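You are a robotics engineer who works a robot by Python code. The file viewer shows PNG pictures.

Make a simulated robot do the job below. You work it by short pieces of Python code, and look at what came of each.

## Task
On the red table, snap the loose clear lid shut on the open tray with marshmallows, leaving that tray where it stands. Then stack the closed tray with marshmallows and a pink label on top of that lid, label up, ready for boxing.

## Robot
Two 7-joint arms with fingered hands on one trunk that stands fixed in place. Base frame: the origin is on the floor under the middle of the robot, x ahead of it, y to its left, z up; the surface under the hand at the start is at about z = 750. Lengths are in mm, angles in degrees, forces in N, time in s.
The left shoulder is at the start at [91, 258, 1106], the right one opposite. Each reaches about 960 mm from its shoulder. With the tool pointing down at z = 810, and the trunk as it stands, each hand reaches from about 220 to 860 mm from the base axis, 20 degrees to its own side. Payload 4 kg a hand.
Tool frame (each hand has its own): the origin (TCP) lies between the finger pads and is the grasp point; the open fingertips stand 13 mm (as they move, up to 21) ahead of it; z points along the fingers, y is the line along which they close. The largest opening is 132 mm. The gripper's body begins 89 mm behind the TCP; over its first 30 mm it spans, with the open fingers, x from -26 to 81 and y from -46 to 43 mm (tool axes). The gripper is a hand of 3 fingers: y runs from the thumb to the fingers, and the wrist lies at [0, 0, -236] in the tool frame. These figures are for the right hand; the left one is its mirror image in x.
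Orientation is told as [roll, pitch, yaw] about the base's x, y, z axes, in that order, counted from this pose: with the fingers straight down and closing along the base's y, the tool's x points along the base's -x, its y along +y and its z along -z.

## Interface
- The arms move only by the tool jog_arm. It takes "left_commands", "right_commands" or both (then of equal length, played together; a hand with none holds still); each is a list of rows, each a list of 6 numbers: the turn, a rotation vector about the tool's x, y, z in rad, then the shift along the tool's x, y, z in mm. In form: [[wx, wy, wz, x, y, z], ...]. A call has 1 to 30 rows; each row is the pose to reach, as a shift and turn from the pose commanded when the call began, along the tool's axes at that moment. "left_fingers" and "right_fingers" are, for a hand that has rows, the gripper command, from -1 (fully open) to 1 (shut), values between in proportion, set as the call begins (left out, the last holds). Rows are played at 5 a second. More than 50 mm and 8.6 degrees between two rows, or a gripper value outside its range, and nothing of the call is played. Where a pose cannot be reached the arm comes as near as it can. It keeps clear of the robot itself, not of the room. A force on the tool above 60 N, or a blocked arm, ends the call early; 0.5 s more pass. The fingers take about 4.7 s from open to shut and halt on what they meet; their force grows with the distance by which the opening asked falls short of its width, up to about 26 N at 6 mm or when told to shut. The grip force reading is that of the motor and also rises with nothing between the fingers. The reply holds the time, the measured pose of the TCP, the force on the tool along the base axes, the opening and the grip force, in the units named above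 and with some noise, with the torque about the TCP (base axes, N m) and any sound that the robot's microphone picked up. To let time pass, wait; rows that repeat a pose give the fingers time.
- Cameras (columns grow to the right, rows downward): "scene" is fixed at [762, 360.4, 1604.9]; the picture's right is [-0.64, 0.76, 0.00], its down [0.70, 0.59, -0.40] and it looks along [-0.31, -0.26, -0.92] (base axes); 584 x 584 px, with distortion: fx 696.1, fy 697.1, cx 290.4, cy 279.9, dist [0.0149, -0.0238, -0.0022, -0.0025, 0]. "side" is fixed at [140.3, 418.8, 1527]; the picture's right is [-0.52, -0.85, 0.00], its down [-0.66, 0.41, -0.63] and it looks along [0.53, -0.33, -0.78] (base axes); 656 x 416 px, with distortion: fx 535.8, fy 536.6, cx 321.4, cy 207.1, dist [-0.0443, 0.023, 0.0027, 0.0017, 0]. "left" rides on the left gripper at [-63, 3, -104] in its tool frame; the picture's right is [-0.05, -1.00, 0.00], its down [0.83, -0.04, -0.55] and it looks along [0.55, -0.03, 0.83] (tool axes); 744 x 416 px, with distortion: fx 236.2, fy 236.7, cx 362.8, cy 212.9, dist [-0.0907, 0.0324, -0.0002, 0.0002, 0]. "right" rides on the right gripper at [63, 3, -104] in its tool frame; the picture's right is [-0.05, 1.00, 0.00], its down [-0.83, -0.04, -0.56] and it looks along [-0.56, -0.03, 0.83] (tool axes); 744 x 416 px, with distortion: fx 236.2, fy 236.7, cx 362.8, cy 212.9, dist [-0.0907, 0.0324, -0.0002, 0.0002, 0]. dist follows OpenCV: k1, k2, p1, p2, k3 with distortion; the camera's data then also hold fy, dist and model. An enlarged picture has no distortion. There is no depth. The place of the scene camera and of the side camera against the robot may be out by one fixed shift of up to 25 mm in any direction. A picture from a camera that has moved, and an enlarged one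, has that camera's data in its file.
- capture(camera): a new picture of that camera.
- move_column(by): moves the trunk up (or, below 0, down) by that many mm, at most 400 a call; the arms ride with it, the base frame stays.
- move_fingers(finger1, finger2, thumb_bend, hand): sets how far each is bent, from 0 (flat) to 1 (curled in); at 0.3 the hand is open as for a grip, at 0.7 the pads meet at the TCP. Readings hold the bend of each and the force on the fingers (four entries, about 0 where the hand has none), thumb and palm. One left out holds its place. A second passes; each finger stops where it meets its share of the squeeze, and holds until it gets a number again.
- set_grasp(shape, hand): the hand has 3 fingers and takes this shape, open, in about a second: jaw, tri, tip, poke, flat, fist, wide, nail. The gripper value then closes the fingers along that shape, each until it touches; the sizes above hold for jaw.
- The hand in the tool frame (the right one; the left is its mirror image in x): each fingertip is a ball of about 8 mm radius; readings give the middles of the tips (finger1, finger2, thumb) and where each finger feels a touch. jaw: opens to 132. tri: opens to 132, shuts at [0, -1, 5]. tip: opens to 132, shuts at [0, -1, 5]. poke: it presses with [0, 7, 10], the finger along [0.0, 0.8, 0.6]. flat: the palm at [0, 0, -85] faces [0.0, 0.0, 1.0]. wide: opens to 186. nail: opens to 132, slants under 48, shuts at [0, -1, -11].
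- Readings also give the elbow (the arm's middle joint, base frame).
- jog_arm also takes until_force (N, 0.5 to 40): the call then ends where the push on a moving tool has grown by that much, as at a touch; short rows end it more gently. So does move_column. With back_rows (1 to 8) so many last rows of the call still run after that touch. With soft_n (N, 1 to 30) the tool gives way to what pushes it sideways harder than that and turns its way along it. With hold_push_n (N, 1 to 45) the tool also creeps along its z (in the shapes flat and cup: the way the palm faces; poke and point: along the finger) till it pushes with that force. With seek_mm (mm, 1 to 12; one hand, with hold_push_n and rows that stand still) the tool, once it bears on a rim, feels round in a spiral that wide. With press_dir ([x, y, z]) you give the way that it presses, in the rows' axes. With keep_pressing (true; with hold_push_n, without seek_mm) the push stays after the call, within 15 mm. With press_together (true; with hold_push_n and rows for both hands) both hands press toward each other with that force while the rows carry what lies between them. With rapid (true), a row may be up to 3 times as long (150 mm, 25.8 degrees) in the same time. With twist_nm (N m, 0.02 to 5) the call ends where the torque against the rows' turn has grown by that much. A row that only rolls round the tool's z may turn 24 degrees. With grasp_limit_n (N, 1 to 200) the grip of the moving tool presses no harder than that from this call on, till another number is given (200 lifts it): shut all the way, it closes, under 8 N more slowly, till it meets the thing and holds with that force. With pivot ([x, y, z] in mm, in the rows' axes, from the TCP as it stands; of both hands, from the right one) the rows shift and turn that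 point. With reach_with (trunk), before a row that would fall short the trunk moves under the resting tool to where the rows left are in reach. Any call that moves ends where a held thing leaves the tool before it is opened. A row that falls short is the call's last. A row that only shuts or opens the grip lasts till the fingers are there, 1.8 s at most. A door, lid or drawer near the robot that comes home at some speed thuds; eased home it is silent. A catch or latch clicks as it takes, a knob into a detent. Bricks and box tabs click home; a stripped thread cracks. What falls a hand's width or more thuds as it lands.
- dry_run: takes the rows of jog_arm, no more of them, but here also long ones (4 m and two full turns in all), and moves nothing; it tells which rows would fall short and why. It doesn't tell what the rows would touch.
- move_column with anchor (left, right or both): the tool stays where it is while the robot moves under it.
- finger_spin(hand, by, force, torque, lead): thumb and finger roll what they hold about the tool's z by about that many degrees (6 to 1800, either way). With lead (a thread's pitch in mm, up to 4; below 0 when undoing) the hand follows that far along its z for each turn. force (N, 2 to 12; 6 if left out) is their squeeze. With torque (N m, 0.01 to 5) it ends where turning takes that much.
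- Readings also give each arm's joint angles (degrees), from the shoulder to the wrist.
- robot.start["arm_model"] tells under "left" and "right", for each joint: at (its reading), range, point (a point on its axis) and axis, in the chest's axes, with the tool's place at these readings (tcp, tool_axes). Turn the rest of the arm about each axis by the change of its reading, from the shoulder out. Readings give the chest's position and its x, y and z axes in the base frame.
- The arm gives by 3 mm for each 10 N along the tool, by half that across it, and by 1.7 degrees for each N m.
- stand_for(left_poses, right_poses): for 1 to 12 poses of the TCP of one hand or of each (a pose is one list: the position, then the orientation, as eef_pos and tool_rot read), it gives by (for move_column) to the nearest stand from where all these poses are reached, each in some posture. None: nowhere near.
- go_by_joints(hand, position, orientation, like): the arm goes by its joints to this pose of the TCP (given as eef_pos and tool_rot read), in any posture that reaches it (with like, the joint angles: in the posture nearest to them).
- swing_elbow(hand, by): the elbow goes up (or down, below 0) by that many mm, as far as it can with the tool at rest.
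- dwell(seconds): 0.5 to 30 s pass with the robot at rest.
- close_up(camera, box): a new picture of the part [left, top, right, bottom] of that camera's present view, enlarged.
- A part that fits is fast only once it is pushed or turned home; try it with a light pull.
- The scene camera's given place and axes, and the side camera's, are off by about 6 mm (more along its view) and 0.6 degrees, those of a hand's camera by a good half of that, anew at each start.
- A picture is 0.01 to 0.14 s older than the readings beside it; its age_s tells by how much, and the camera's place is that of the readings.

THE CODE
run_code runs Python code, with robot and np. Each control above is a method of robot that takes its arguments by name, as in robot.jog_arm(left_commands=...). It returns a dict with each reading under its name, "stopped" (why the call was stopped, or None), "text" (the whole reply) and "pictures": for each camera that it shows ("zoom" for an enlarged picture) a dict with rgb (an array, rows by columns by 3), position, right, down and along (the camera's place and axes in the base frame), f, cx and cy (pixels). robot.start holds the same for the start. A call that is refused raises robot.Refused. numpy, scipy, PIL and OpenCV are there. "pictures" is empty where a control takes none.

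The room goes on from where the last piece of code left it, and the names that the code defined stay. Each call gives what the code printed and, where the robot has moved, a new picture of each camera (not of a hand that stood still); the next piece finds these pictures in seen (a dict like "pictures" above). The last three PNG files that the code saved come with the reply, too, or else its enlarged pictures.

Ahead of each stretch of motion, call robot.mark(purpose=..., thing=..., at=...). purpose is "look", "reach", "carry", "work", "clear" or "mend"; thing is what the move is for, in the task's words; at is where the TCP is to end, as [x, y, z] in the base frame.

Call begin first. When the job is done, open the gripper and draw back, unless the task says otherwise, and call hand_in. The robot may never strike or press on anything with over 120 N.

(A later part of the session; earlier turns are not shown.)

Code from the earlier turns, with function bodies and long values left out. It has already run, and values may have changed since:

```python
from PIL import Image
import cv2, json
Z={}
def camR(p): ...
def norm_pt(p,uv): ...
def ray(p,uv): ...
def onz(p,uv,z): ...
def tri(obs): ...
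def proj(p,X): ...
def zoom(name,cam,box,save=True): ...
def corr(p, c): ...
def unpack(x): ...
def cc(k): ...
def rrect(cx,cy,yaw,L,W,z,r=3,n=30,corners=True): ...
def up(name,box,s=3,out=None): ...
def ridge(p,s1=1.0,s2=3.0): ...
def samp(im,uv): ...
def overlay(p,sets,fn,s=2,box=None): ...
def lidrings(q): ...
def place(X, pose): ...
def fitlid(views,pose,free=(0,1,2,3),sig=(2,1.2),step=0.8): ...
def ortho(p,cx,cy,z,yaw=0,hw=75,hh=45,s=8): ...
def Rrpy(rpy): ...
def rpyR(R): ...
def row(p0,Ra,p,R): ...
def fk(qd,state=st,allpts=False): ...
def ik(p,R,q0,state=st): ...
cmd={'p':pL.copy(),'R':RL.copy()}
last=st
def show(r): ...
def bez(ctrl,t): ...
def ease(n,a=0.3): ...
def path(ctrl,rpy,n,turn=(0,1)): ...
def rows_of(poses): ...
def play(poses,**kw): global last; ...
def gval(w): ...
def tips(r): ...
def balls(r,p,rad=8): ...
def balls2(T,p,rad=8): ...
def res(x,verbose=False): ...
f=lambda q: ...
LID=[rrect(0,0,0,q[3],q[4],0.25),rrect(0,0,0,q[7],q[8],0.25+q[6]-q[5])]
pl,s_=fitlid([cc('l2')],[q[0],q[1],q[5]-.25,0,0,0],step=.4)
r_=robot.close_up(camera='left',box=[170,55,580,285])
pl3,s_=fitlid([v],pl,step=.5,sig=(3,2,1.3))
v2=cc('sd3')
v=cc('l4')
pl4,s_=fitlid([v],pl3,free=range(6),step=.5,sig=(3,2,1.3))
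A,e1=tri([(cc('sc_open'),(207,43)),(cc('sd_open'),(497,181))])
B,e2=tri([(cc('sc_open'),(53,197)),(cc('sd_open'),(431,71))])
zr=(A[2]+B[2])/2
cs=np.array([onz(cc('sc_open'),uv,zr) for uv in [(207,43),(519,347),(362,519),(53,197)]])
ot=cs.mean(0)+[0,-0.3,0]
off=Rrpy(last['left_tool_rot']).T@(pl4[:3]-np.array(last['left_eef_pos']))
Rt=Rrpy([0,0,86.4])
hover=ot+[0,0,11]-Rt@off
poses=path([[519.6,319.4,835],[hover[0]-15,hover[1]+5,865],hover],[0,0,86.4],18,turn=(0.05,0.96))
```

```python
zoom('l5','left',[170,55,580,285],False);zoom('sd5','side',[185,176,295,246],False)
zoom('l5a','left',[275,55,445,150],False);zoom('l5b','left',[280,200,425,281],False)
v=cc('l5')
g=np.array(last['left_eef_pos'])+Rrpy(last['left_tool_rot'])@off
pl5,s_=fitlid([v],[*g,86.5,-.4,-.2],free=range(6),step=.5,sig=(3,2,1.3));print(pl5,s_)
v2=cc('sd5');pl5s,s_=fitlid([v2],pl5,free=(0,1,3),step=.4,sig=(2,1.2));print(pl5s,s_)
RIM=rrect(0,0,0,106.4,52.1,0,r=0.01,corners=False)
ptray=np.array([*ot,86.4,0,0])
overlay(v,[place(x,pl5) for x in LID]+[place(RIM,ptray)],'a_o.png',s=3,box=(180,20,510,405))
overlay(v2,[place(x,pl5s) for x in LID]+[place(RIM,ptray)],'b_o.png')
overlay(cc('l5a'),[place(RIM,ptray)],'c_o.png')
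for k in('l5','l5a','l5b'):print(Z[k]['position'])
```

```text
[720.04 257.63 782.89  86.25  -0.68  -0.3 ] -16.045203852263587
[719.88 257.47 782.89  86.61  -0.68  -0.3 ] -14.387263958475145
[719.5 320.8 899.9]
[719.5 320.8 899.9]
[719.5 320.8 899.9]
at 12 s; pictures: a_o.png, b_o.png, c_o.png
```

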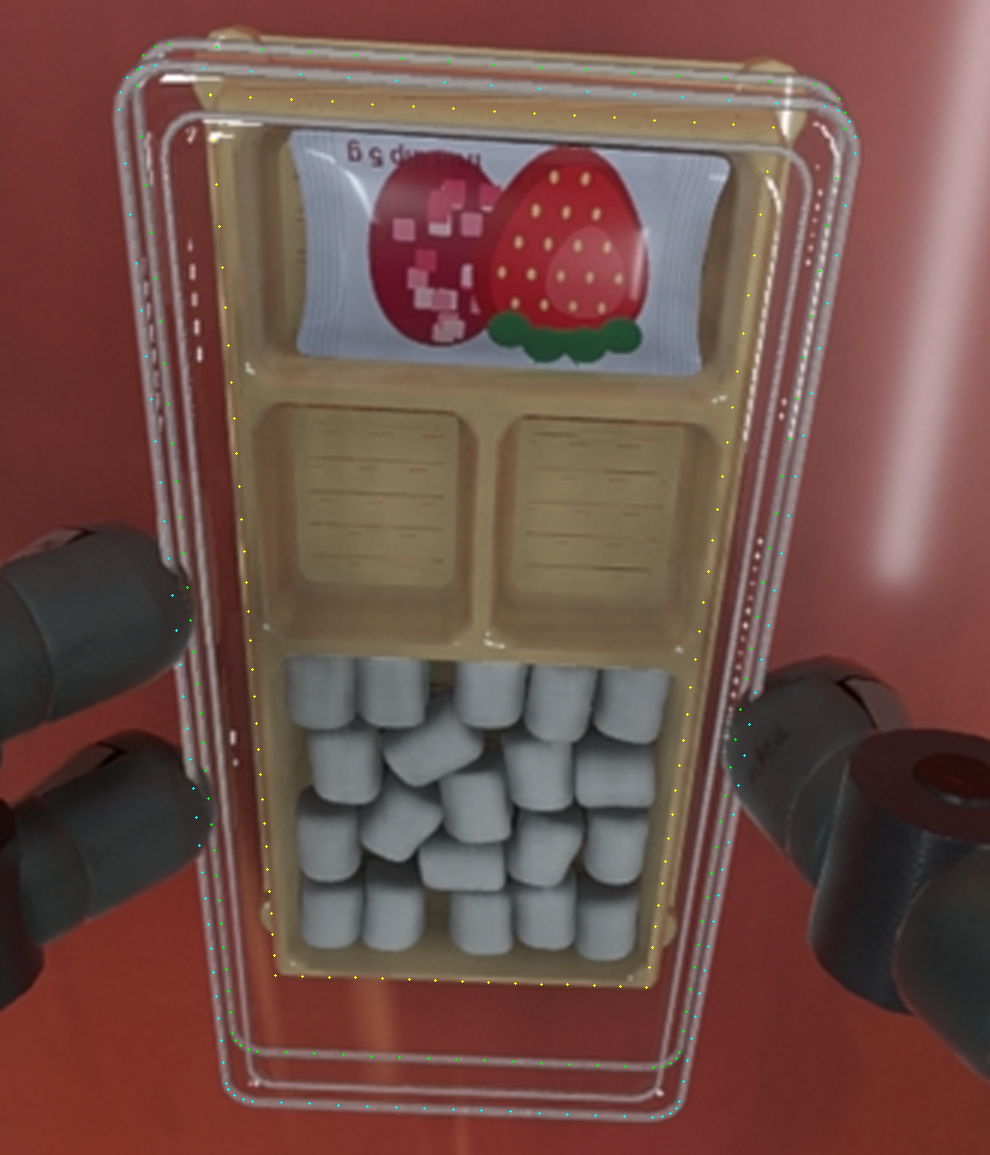

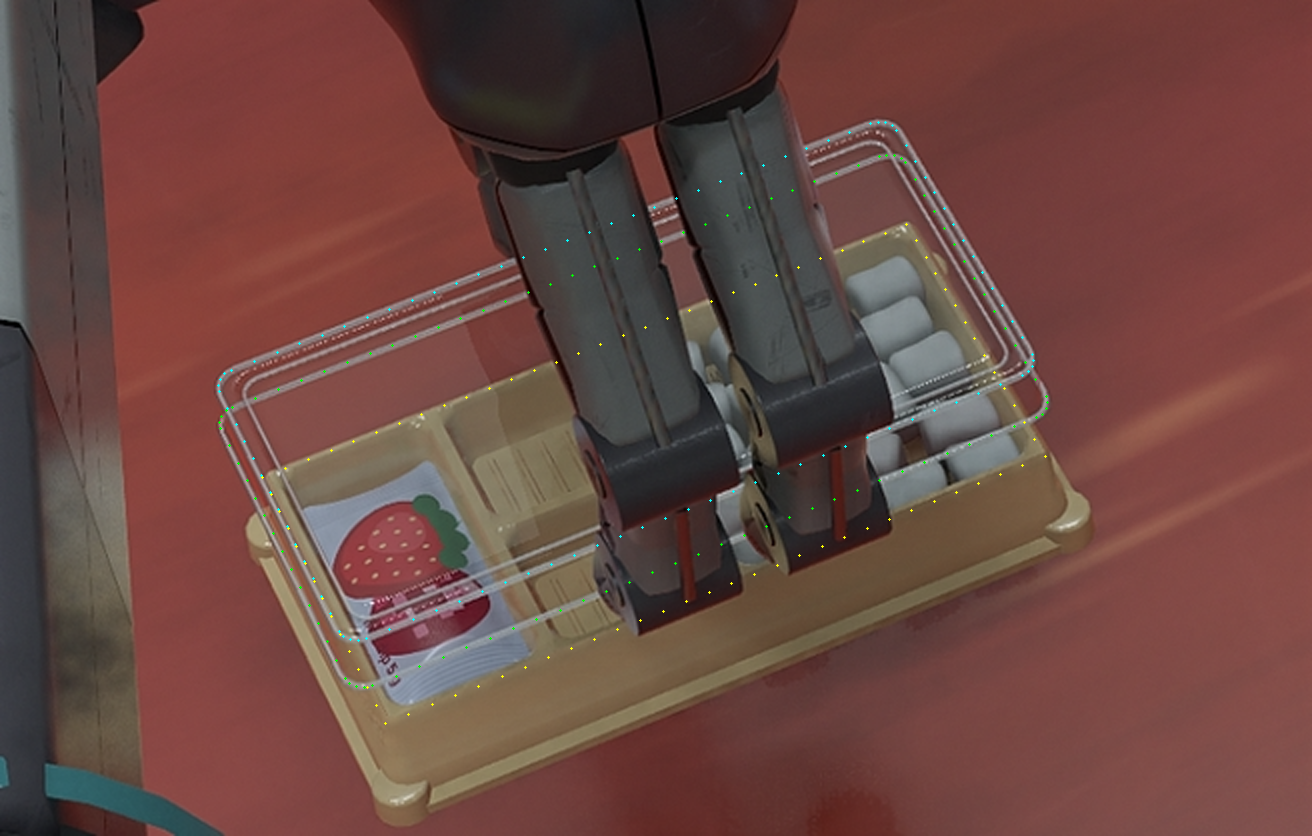

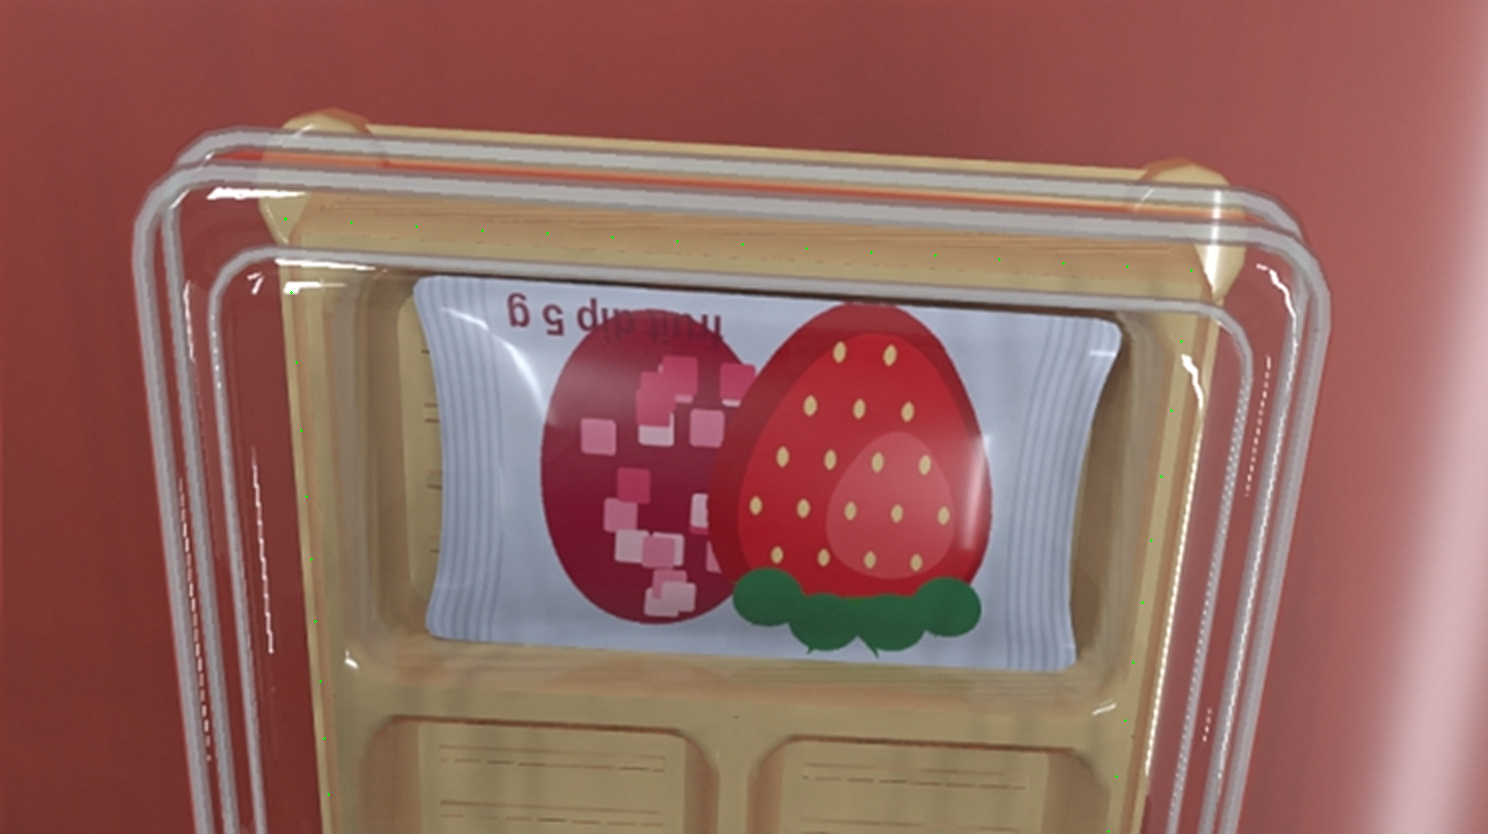

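```python
print(fitlid([cc('l3')],pl3,free=range(6),step=.5,sig=(3,2,1.3)))
p0=cmd['p'].copy();d=np.array([0.35,-1.5,0])
robot.mark(purpose='carry',thing='loose clear lid',at=[float(x) for x in p0+d+[0,0,-23]])
dz=[2,6,10.5,14.5,17.5,19.5,21,22.2,23.2,24]
poses=[(p0+d*min(1,z/6)+[0,0,-z],cmd['R']) for z in dz]
r=play(poses,until_force=3)
zoom('l6','left',[170,55,580,285],False);zoom('sd6','side',[185,180,295,250],False)
v=cc('l6');g=pl5.copy();g[:3]+=Z['l6']['position']-Z['l5']['position']
pl6,s_=fitlid([v],g,free=range(6),step=.5,sig=(3,2,1.3));print(pl6,s_,Z['l6']['position'])
v2=cc('sd6');pl6s,s_=fitlid([v2],[ot[0],ot[1],pl6[2],86.4,0,0],free=(1,2,3),step=.4,sig=(2,1.2));print(pl6s,s_)
overlay(v,[place(x,pl6) for x in LID],'a_o.png',s=3,box=(180,20,510,405))
overlay(v2,[place(x,pl6s) for x in LID]+[place(RIM,ptray)],'b_o.png')
```

```text
(array([518.35, 318.88, 750.53,   0.11,  -0.07,  -0.19]), np.float64(-16.27290466909187))
t 13.4 stopped: stopped in row 7 (left hand): the force on the tool changed by as much as was asked; the commanded pose now lies on the row's line, as far along as the tool got
   left_eef_pos: [718.9, 255.1, 781.6]
   left_tool_rot: [-0.2, -0.1, 86.2]
   left_force: [-0.1, -0.1, 0.2]
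   left_torque: [-0.02, -0.04, 0.0]
   left_grip_width: 52.2
   left_grasp_force: 11.8
   left_shape: jaw
   left_bend: [0.55, 0.55, 0.54]
   left_finger forces: [5.9, 6.0, 0.0, 0.0, 12.1, 0.1]
   left_fingertips: [[-13.1, 34.0, 4.6], [11.5, 33.9, 4.8], [0.5, -35.1, 4.4]]
   left_touch: [[-12.0, 28.5, 5.1], [12.2, 27.6, 5.2], [0.6, -28.1, 3.7]]
   left_joint angles: [83.4, 33.1, -63.0, 58.6, -112.9, 93.0, 16.9]
   left_elbow: [378.2, 416.5, 1011.6]
   left joints allow a turn about the tool's z of: [190.0, -160.0]
   chest position: [59.5, 1.2, 1115.4]
   stopped in row 7 (left hand): the force on the tool changed by as much as was asked; the commanded pose now lies on the row's line, as far along as the tool got
[721.48 256.03 765.88  86.45  -1.62  -0.22] -14.688207592394617 [720.6 319.3 882.4]
[720.12 255.81 768.13  86.05   0.     0.  ] -10.312576331013535
at 13 s; pictures: scene, left, side, a_o.png, b_o.png
```

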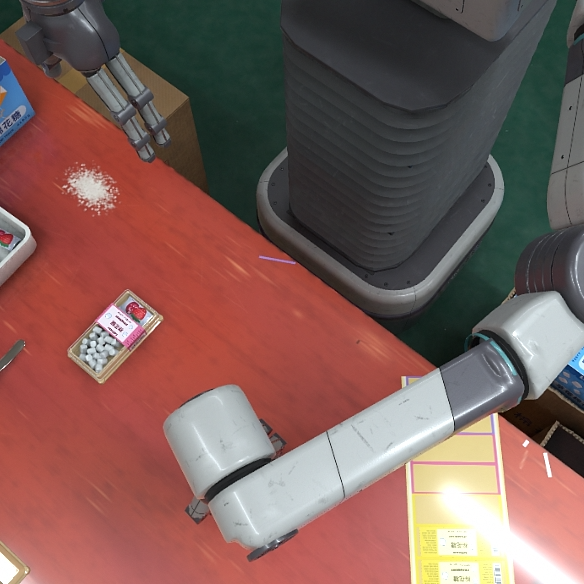

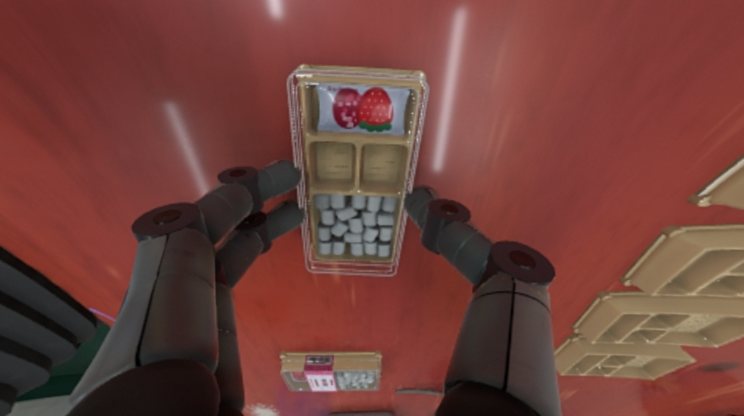

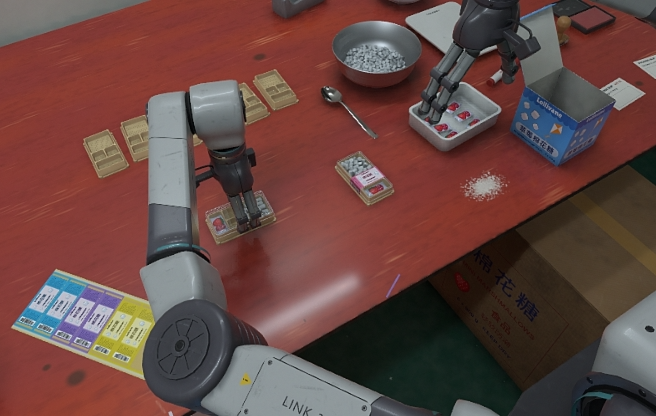

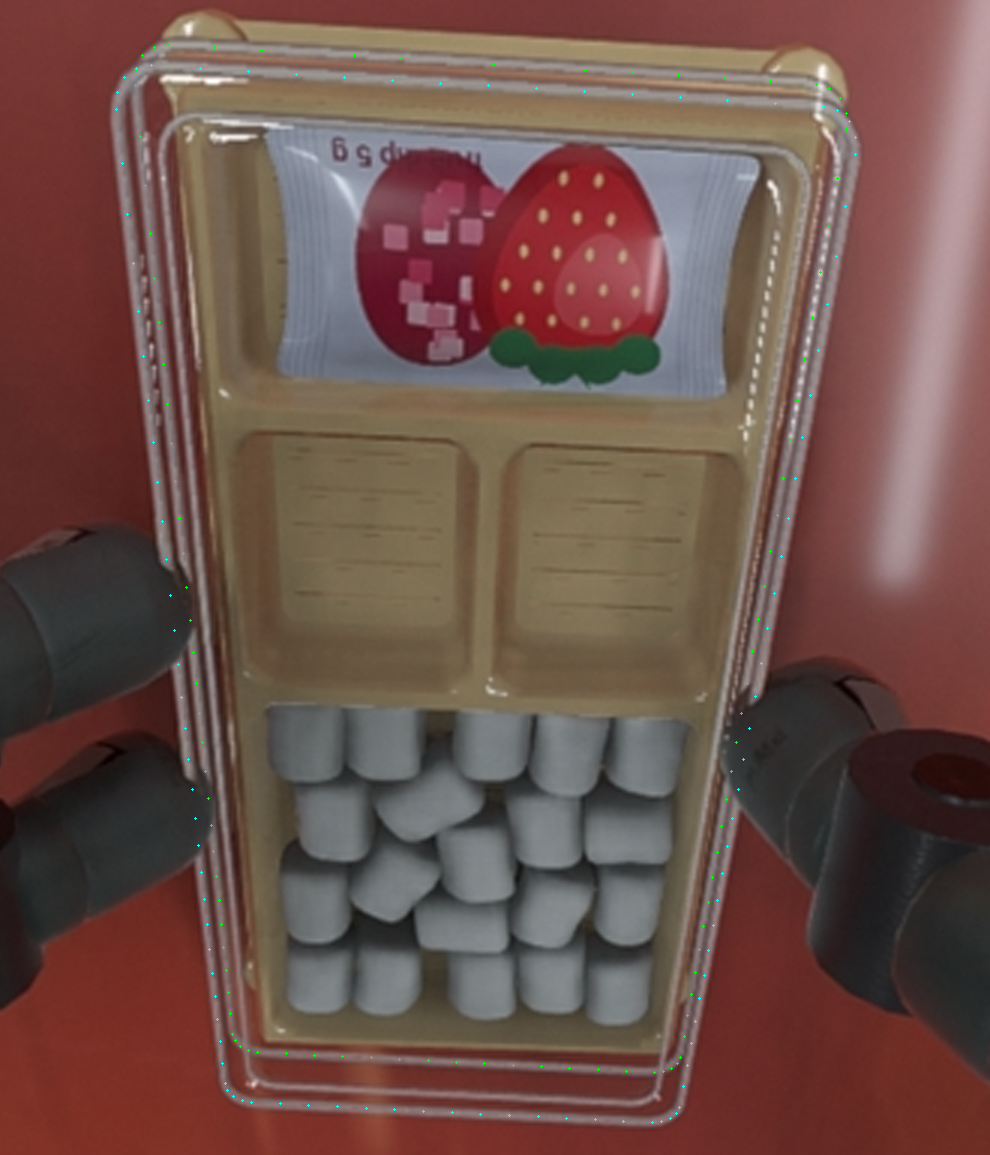

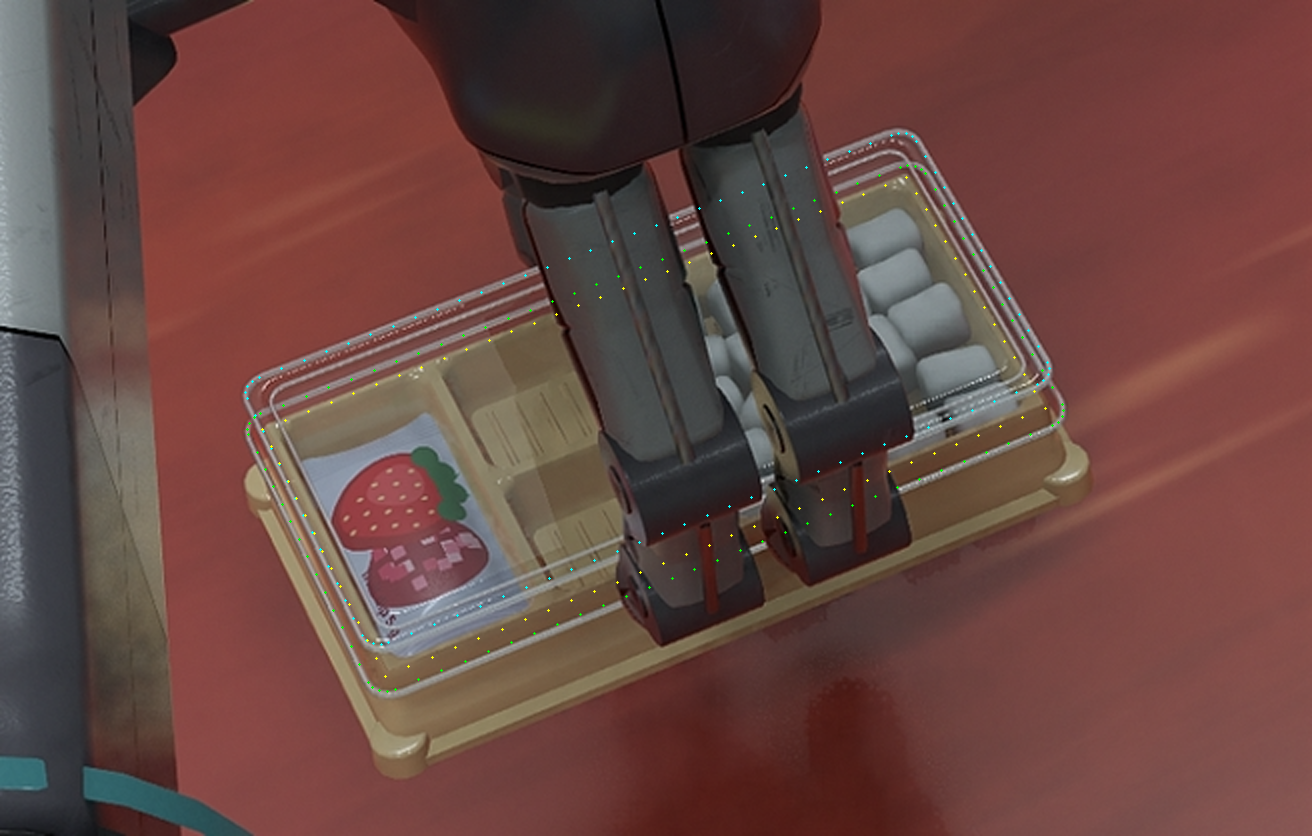

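```python
zoom('l6a','left',[275,55,445,150],False);zoom('l6b','left',[280,200,425,281],False);zoom('l6c','left',[275,125,435,215],False)
for k in('l6','l6a','l6b','l6c'):print(Z[k]['position'],Z[k]['right'],Z[k]['along'])
# all in the frame of l6
for k in('l6a','l6b','l6c'):
    for a in('position','right','down','along'): Z[k][a]=Z['l6'][a]
pl6,s_=fitlid([cc(k) for k in('l6','l6a','l6b','l6c')],pl6,free=range(6),step=.3,sig=(3,2.2));print(pl6,s_)
ims=[ortho(cc(k),pl6[0],pl6[1],pl6[2]+0.25,pl6[3],hw=64,hh=36,s=12) for k in('l6','l6c','l6a','l6b')]
im=ims[0].copy()
for b in ims[1:]:
    m=cv2.erode((b.sum(2)>0).astype(np.uint8),np.ones((7,7)))>0;im[m]=b[m]
for sx in(-1,1):
    for t in range(-24,25,4): cv2.circle(im,(int(768+sx*53.2*12),int(432+t*12)),1,(0,0,255),-1)
    for t in range(-52,53,4): cv2.circle(im,(int(768+t*12),int(432+sx*26.05*12)),1,(0,0,255),-1)
Image.fromarray(im).save('ortho.png')
overlay(cc('l6a'),[place(x,pl6) for x in LID],'a_o.png');overlay(cc('l6b'),[place(x,pl6) for x in LID],'b_o.png')
```

```text
[720.6 319.3 882.4] [ 1.   -0.01  0.  ] [-0.   -0.55 -0.83]
[720.6 319.3 882.4] [ 1.   -0.01  0.  ] [-0.   -0.55 -0.83]
[720.6 319.3 882.4] [ 1.   -0.01  0.  ] [-0.   -0.55 -0.83]
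[720.6 319.3 882.4] [ 1.   -0.01  0.  ] [-0.   -0.55 -0.83]
[721.56 255.99 765.72  86.47  -1.33  -0.23] -32.2250034838959
at 13 s; pictures: ortho.png, a_o.png, b_o.png
```

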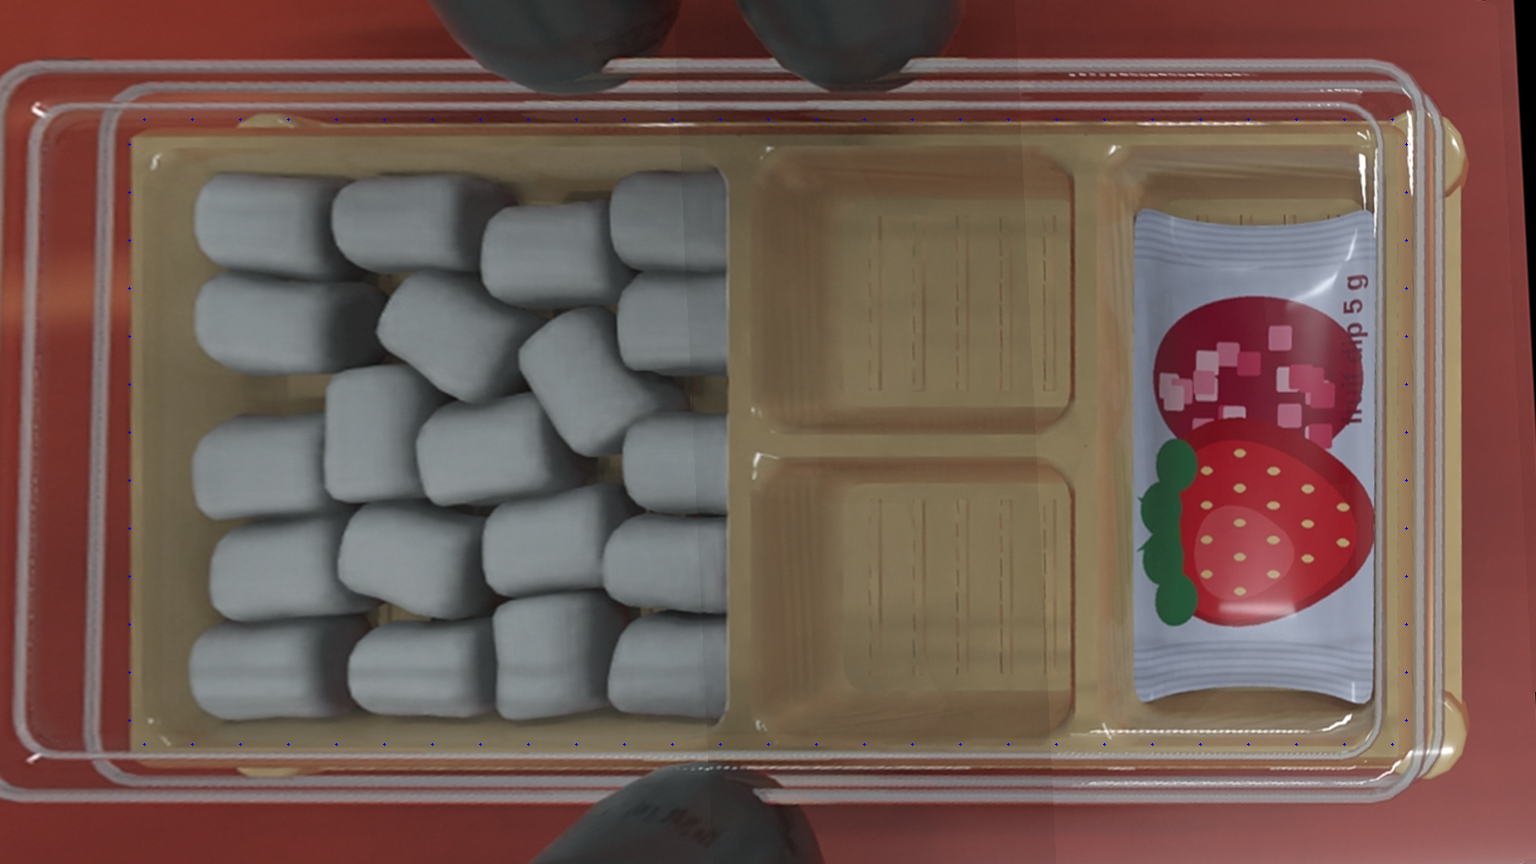

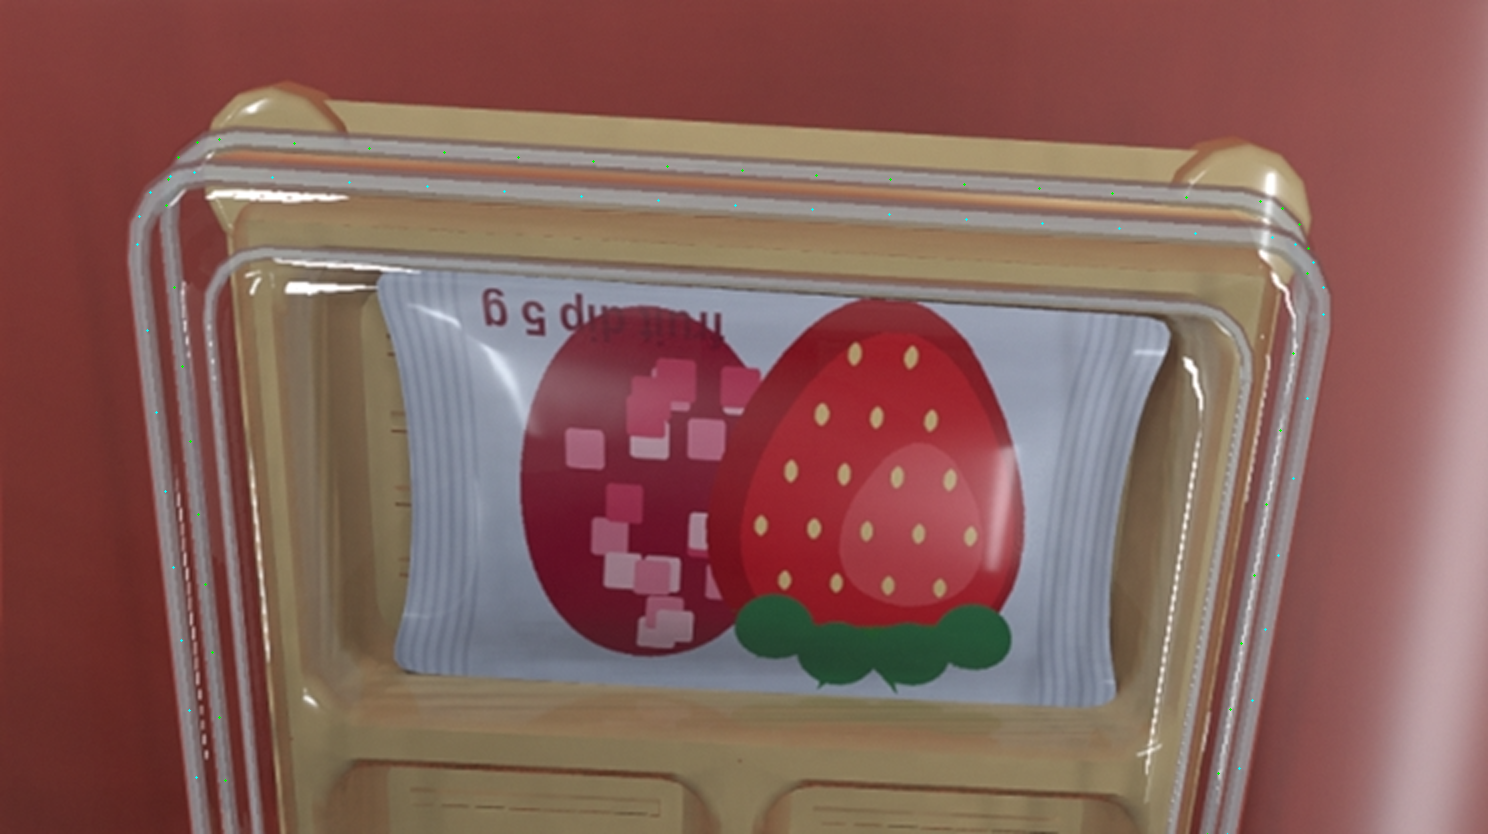

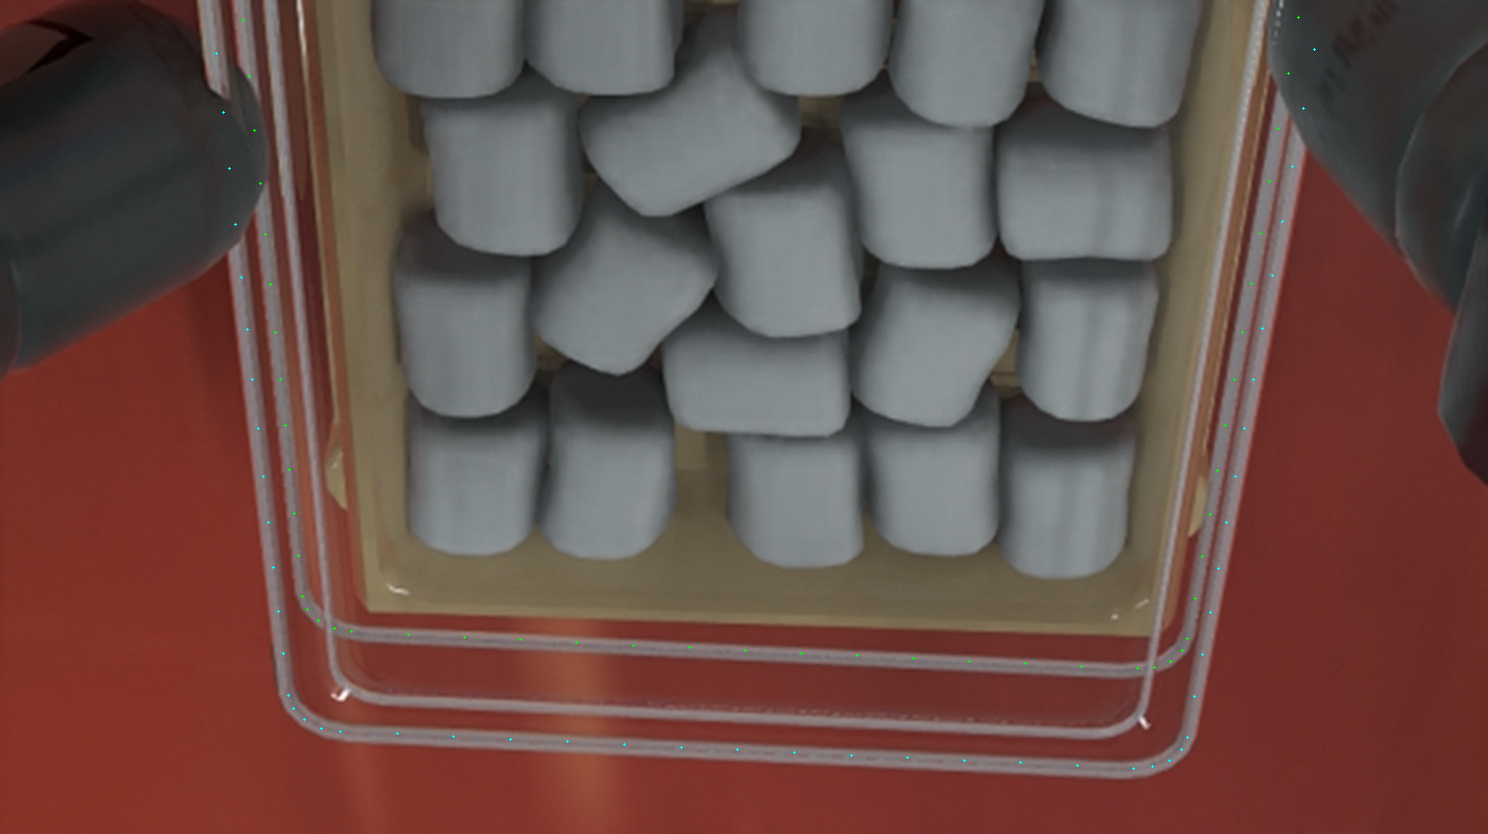

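```python
cmd['p']=p0+d+[0,0,-15];cmd['R']=Rrpy([0,0,86.4])
p1=cmd['p'].copy();d1=np.array([1.35,-0.65,0]);R1=Rrpy([0.9,0,86.4])
robot.mark(purpose='work',thing='loose clear lid',at=[float(x) for x in p1+d1+[0,0,-9]])
poses=[(p1+d1+[0,0,-z],R1) for z in [0,0.5,1.6,3,4.5,6,7.5,9,10.3]]
r=play(poses,until_force=4)
def look(n,prev,prevk):
    zoom(f'l{n}','left',[170,55,580,285],False);zoom(f'sd{n}','side',[185,180,295,250],False)
    zoom(f'l{n}a','left',[275,55,445,150],False);zoom(f'l{n}b','left',[280,200,425,281],False);zoom(f'l{n}c','left',[275,125,435,215],False)
    ks=[f'l{n}',f'l{n}c',f'l{n}a',f'l{n}b']
    for k in ks[1:]:
        for a in('position','right','down','along'): Z[k][a]=Z[ks[0]][a]
    g=prev.copy();g[:3]+=Z[ks[0]]['position']-Z[prevk]['position']
    p,s_=fitlid([cc(ks[0])],g,free=range(6),step=.5,sig=(3,2,1.3))
    p,s_=fitlid([cc(k) for k in ks],p,free=range(6),step=.3,sig=(3,2.2));print('hand',p,s_,Z[ks[0]]['position'])
    ims=[ortho(cc(k),p[0],p[1],p[2]+5,p[3],hw=64,hh=36,s=12) for k in ks];im=ims[0].copy()
    for b in ims[1:]:
        m=cv2.erode((b.sum(2)>0).astype(np.uint8),np.ones((7,7)))>0;im[m]=b[m]
    for t in range(-60,61,4): cv2.circle(im,(int(768+t*12),432),1,(0,0,255),-1)
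    Image.fromarray(im).save('ortho.png')
    v2=cc(f'sd{n}')
    best=min((fitlid([v2],[ot[0],ot[1],z,86.4,0,0],free=(1,2,3),step=.4,sig=(1.5,1.1)) for z in np.arange(759,770,1.5)),key=lambda a:a[1]);print('side',best)
    overlay(v2,[place(x,best[0]) for x in LID]+[place(RIM,ptray)],'b_o.png')
    return p
pl7=look(7,pl6,'l6')
print('closed ref',fitlid([cc(k) for k in('sc_closed','sd_closed')],[684.6,9.4,760.5,1,0,0],sig=(1.5,1.1),step=0.4))
```

```text
t 15.1 stopped: stopped in row 6 (left hand): the force on the tool changed by as much as was asked; the commanded pose now lies on the row's line, as far along as the tool got
   left_eef_pos: [720.5, 253.9, 782.7]
   left_tool_rot: [0.5, -0.1, 86.3]
   left_force: [-0.6, 0.1, 1.0]
   left_torque: [0.03, -0.03, 0.0]
   left_grip_width: 52.2
   left_grasp_force: 12.0
   left_shape: jaw
   left_bend: [0.55, 0.55, 0.54]
   left_finger forces: [6.2, 6.1, 0.0, 0.0, 12.3, 0.1]
   left_fingertips: [[-13.1, 34.0, 4.6], [11.5, 33.9, 4.8], [0.5, -35.1, 4.4]]
   left_touch: [[-11.7, 28.1, 5.0], [11.8, 28.5, 4.4], [0.3, -28.9, 4.7]]
   left_joint angles: [83.9, 32.1, -63.2, 57.0, -112.9, 93.5, 16.4]
   left_elbow: [377.8, 413.8, 1015.9]
   left joints allow a turn about the tool's z of: [190.0, -160.0]
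   chest position: [59.4, 1.1, 1115.4]
   stopped in row 6 (left hand): the force on the tool changed by as much as was asked; the commanded pose now lies on the row's line, as far along as the tool got
hand [722.28 253.8  768.11  86.41  -0.9   -0.21] -31.441220939415402 [722.9 317.1 884.6]
side (array([720.12, 255.73, 770.54,  86.35,   0.  ,   0.  ]), np.float64(-7.776401238147142))
closed ref (array([684.68,   9.25, 760.45,   0.99,   0.  ,   0.  ]), np.float64(-26.423386738295665))
at 15 s; pictures: scene, side, ortho.png, b_o.png
```

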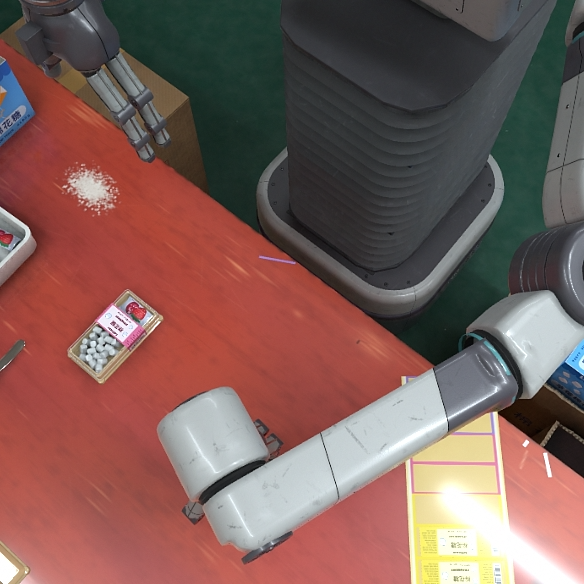

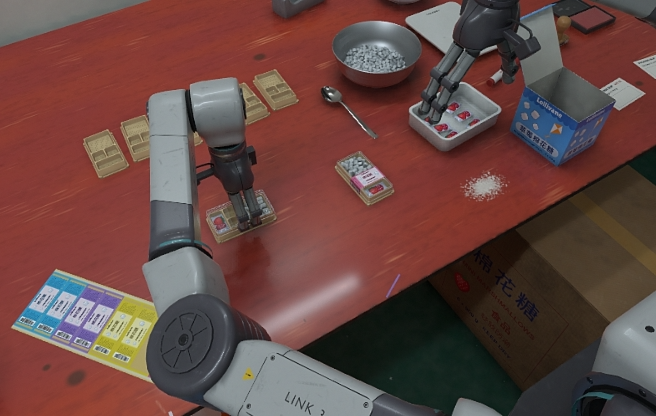

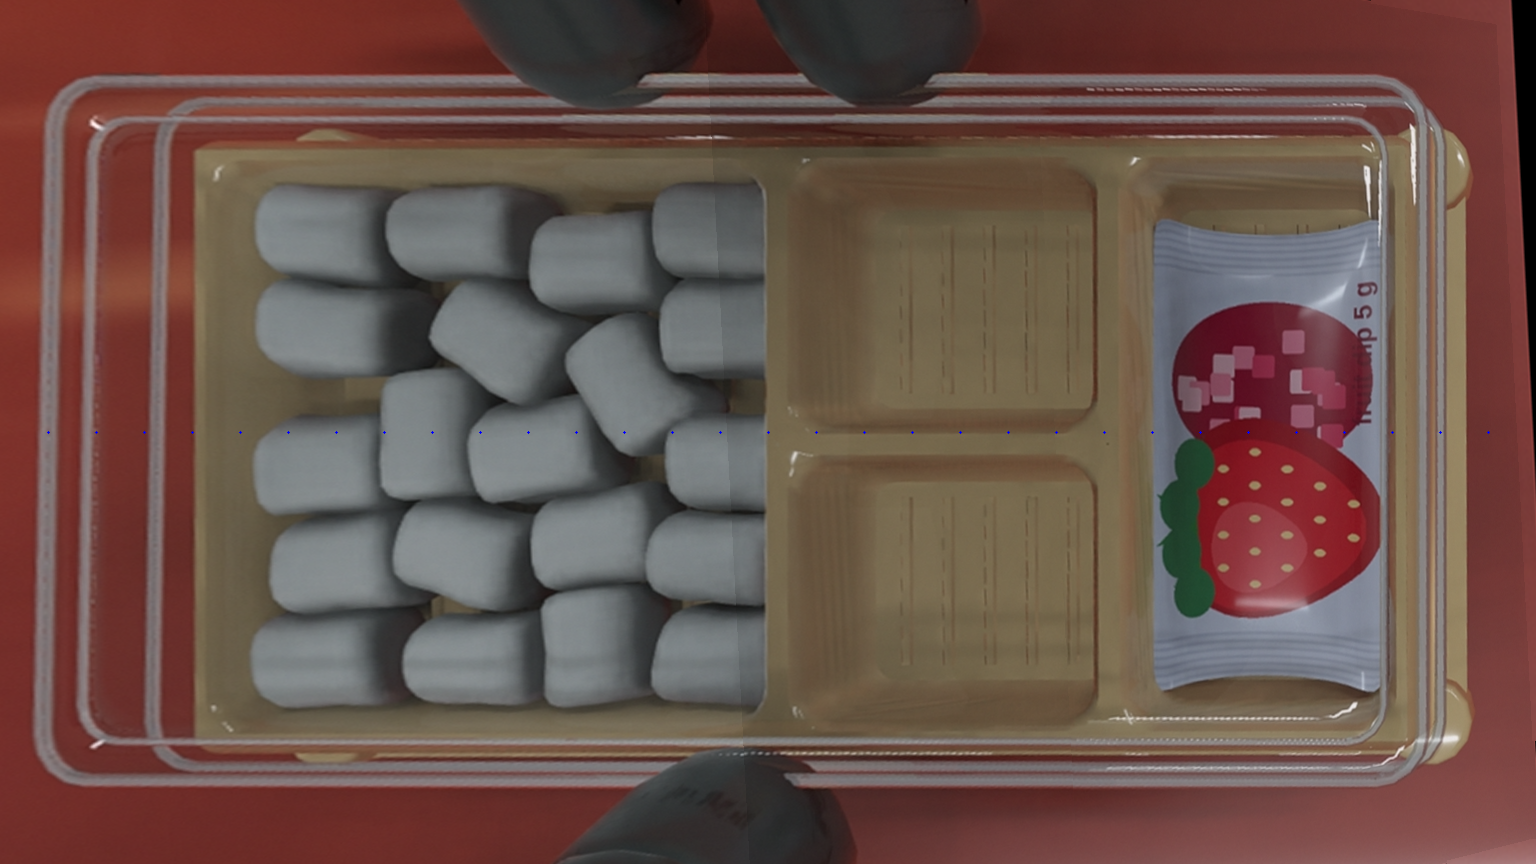

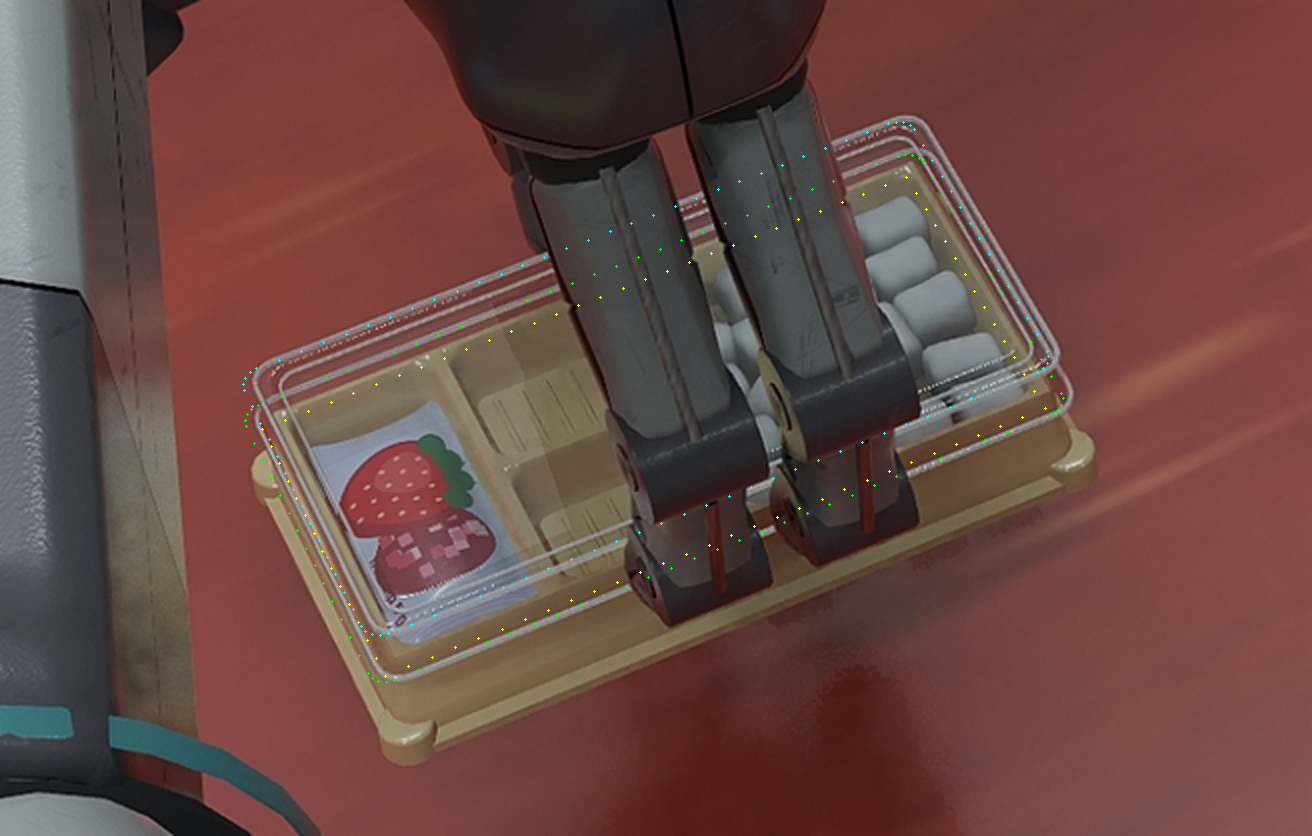

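```python
cmd['p']=p1+d1+[0,0,0];cmd['R']=R1
p2=cmd['p'].copy();d2=np.array([1.05,-0.2,0])
robot.mark(purpose='mend',thing='loose clear lid',at=[721.5,253.8,784.5])
r=play([(p2+[0,0,2.2],R1),(p2+d2*0.3+[0,0,2.8],R1),(p2+d2+[0,0,2.4],R1)])
pl8=look(8,pl7,'l7')
```

```text
t 16.0 stopped: None
   left_eef_pos: [720.7, 255.6, 784.3]
   left_tool_rot: [0.6, -0.1, 86.3]
   left_force: [-0.3, -0.1, -0.1]
   left_torque: [-0.01, -0.01, 0.0]
   left_grip_width: 52.2
   left_grasp_force: 12.1
   left_shape: jaw
   left_bend: [0.55, 0.55, 0.54]
   left_finger forces: [6.0, 6.1, 0.0, 0.1, 12.0, 0.0]
   left_fingertips: [[-13.1, 34.0, 4.6], [11.5, 33.9, 4.8], [0.5, -35.1, 4.4]]
   left_touch: [[-11.9, 27.8, 5.0], [11.9, 27.7, 5.1], [0.1, -28.9, 3.8]]
   left_joint angles: [84.1, 32.1, -63.2, 56.6, -112.9, 93.7, 16.1]
   left_elbow: [378.5, 413.3, 1015.8]
   left joints allow a turn about the tool's z of: [190.0, -160.0]
   chest position: [59.6, 1.2, 1115.4]
hand [723.09 256.08 769.63  86.38  -0.59  -0.17] -34.060150842590446 [723.8 319.4 886.3]
side (array([720.12, 256.66, 764.52,  86.34,   0.  ,   0.  ]), np.float64(-4.914709356128564))
at 16 s; pictures: scene, side, ortho.png, b_o.png
```

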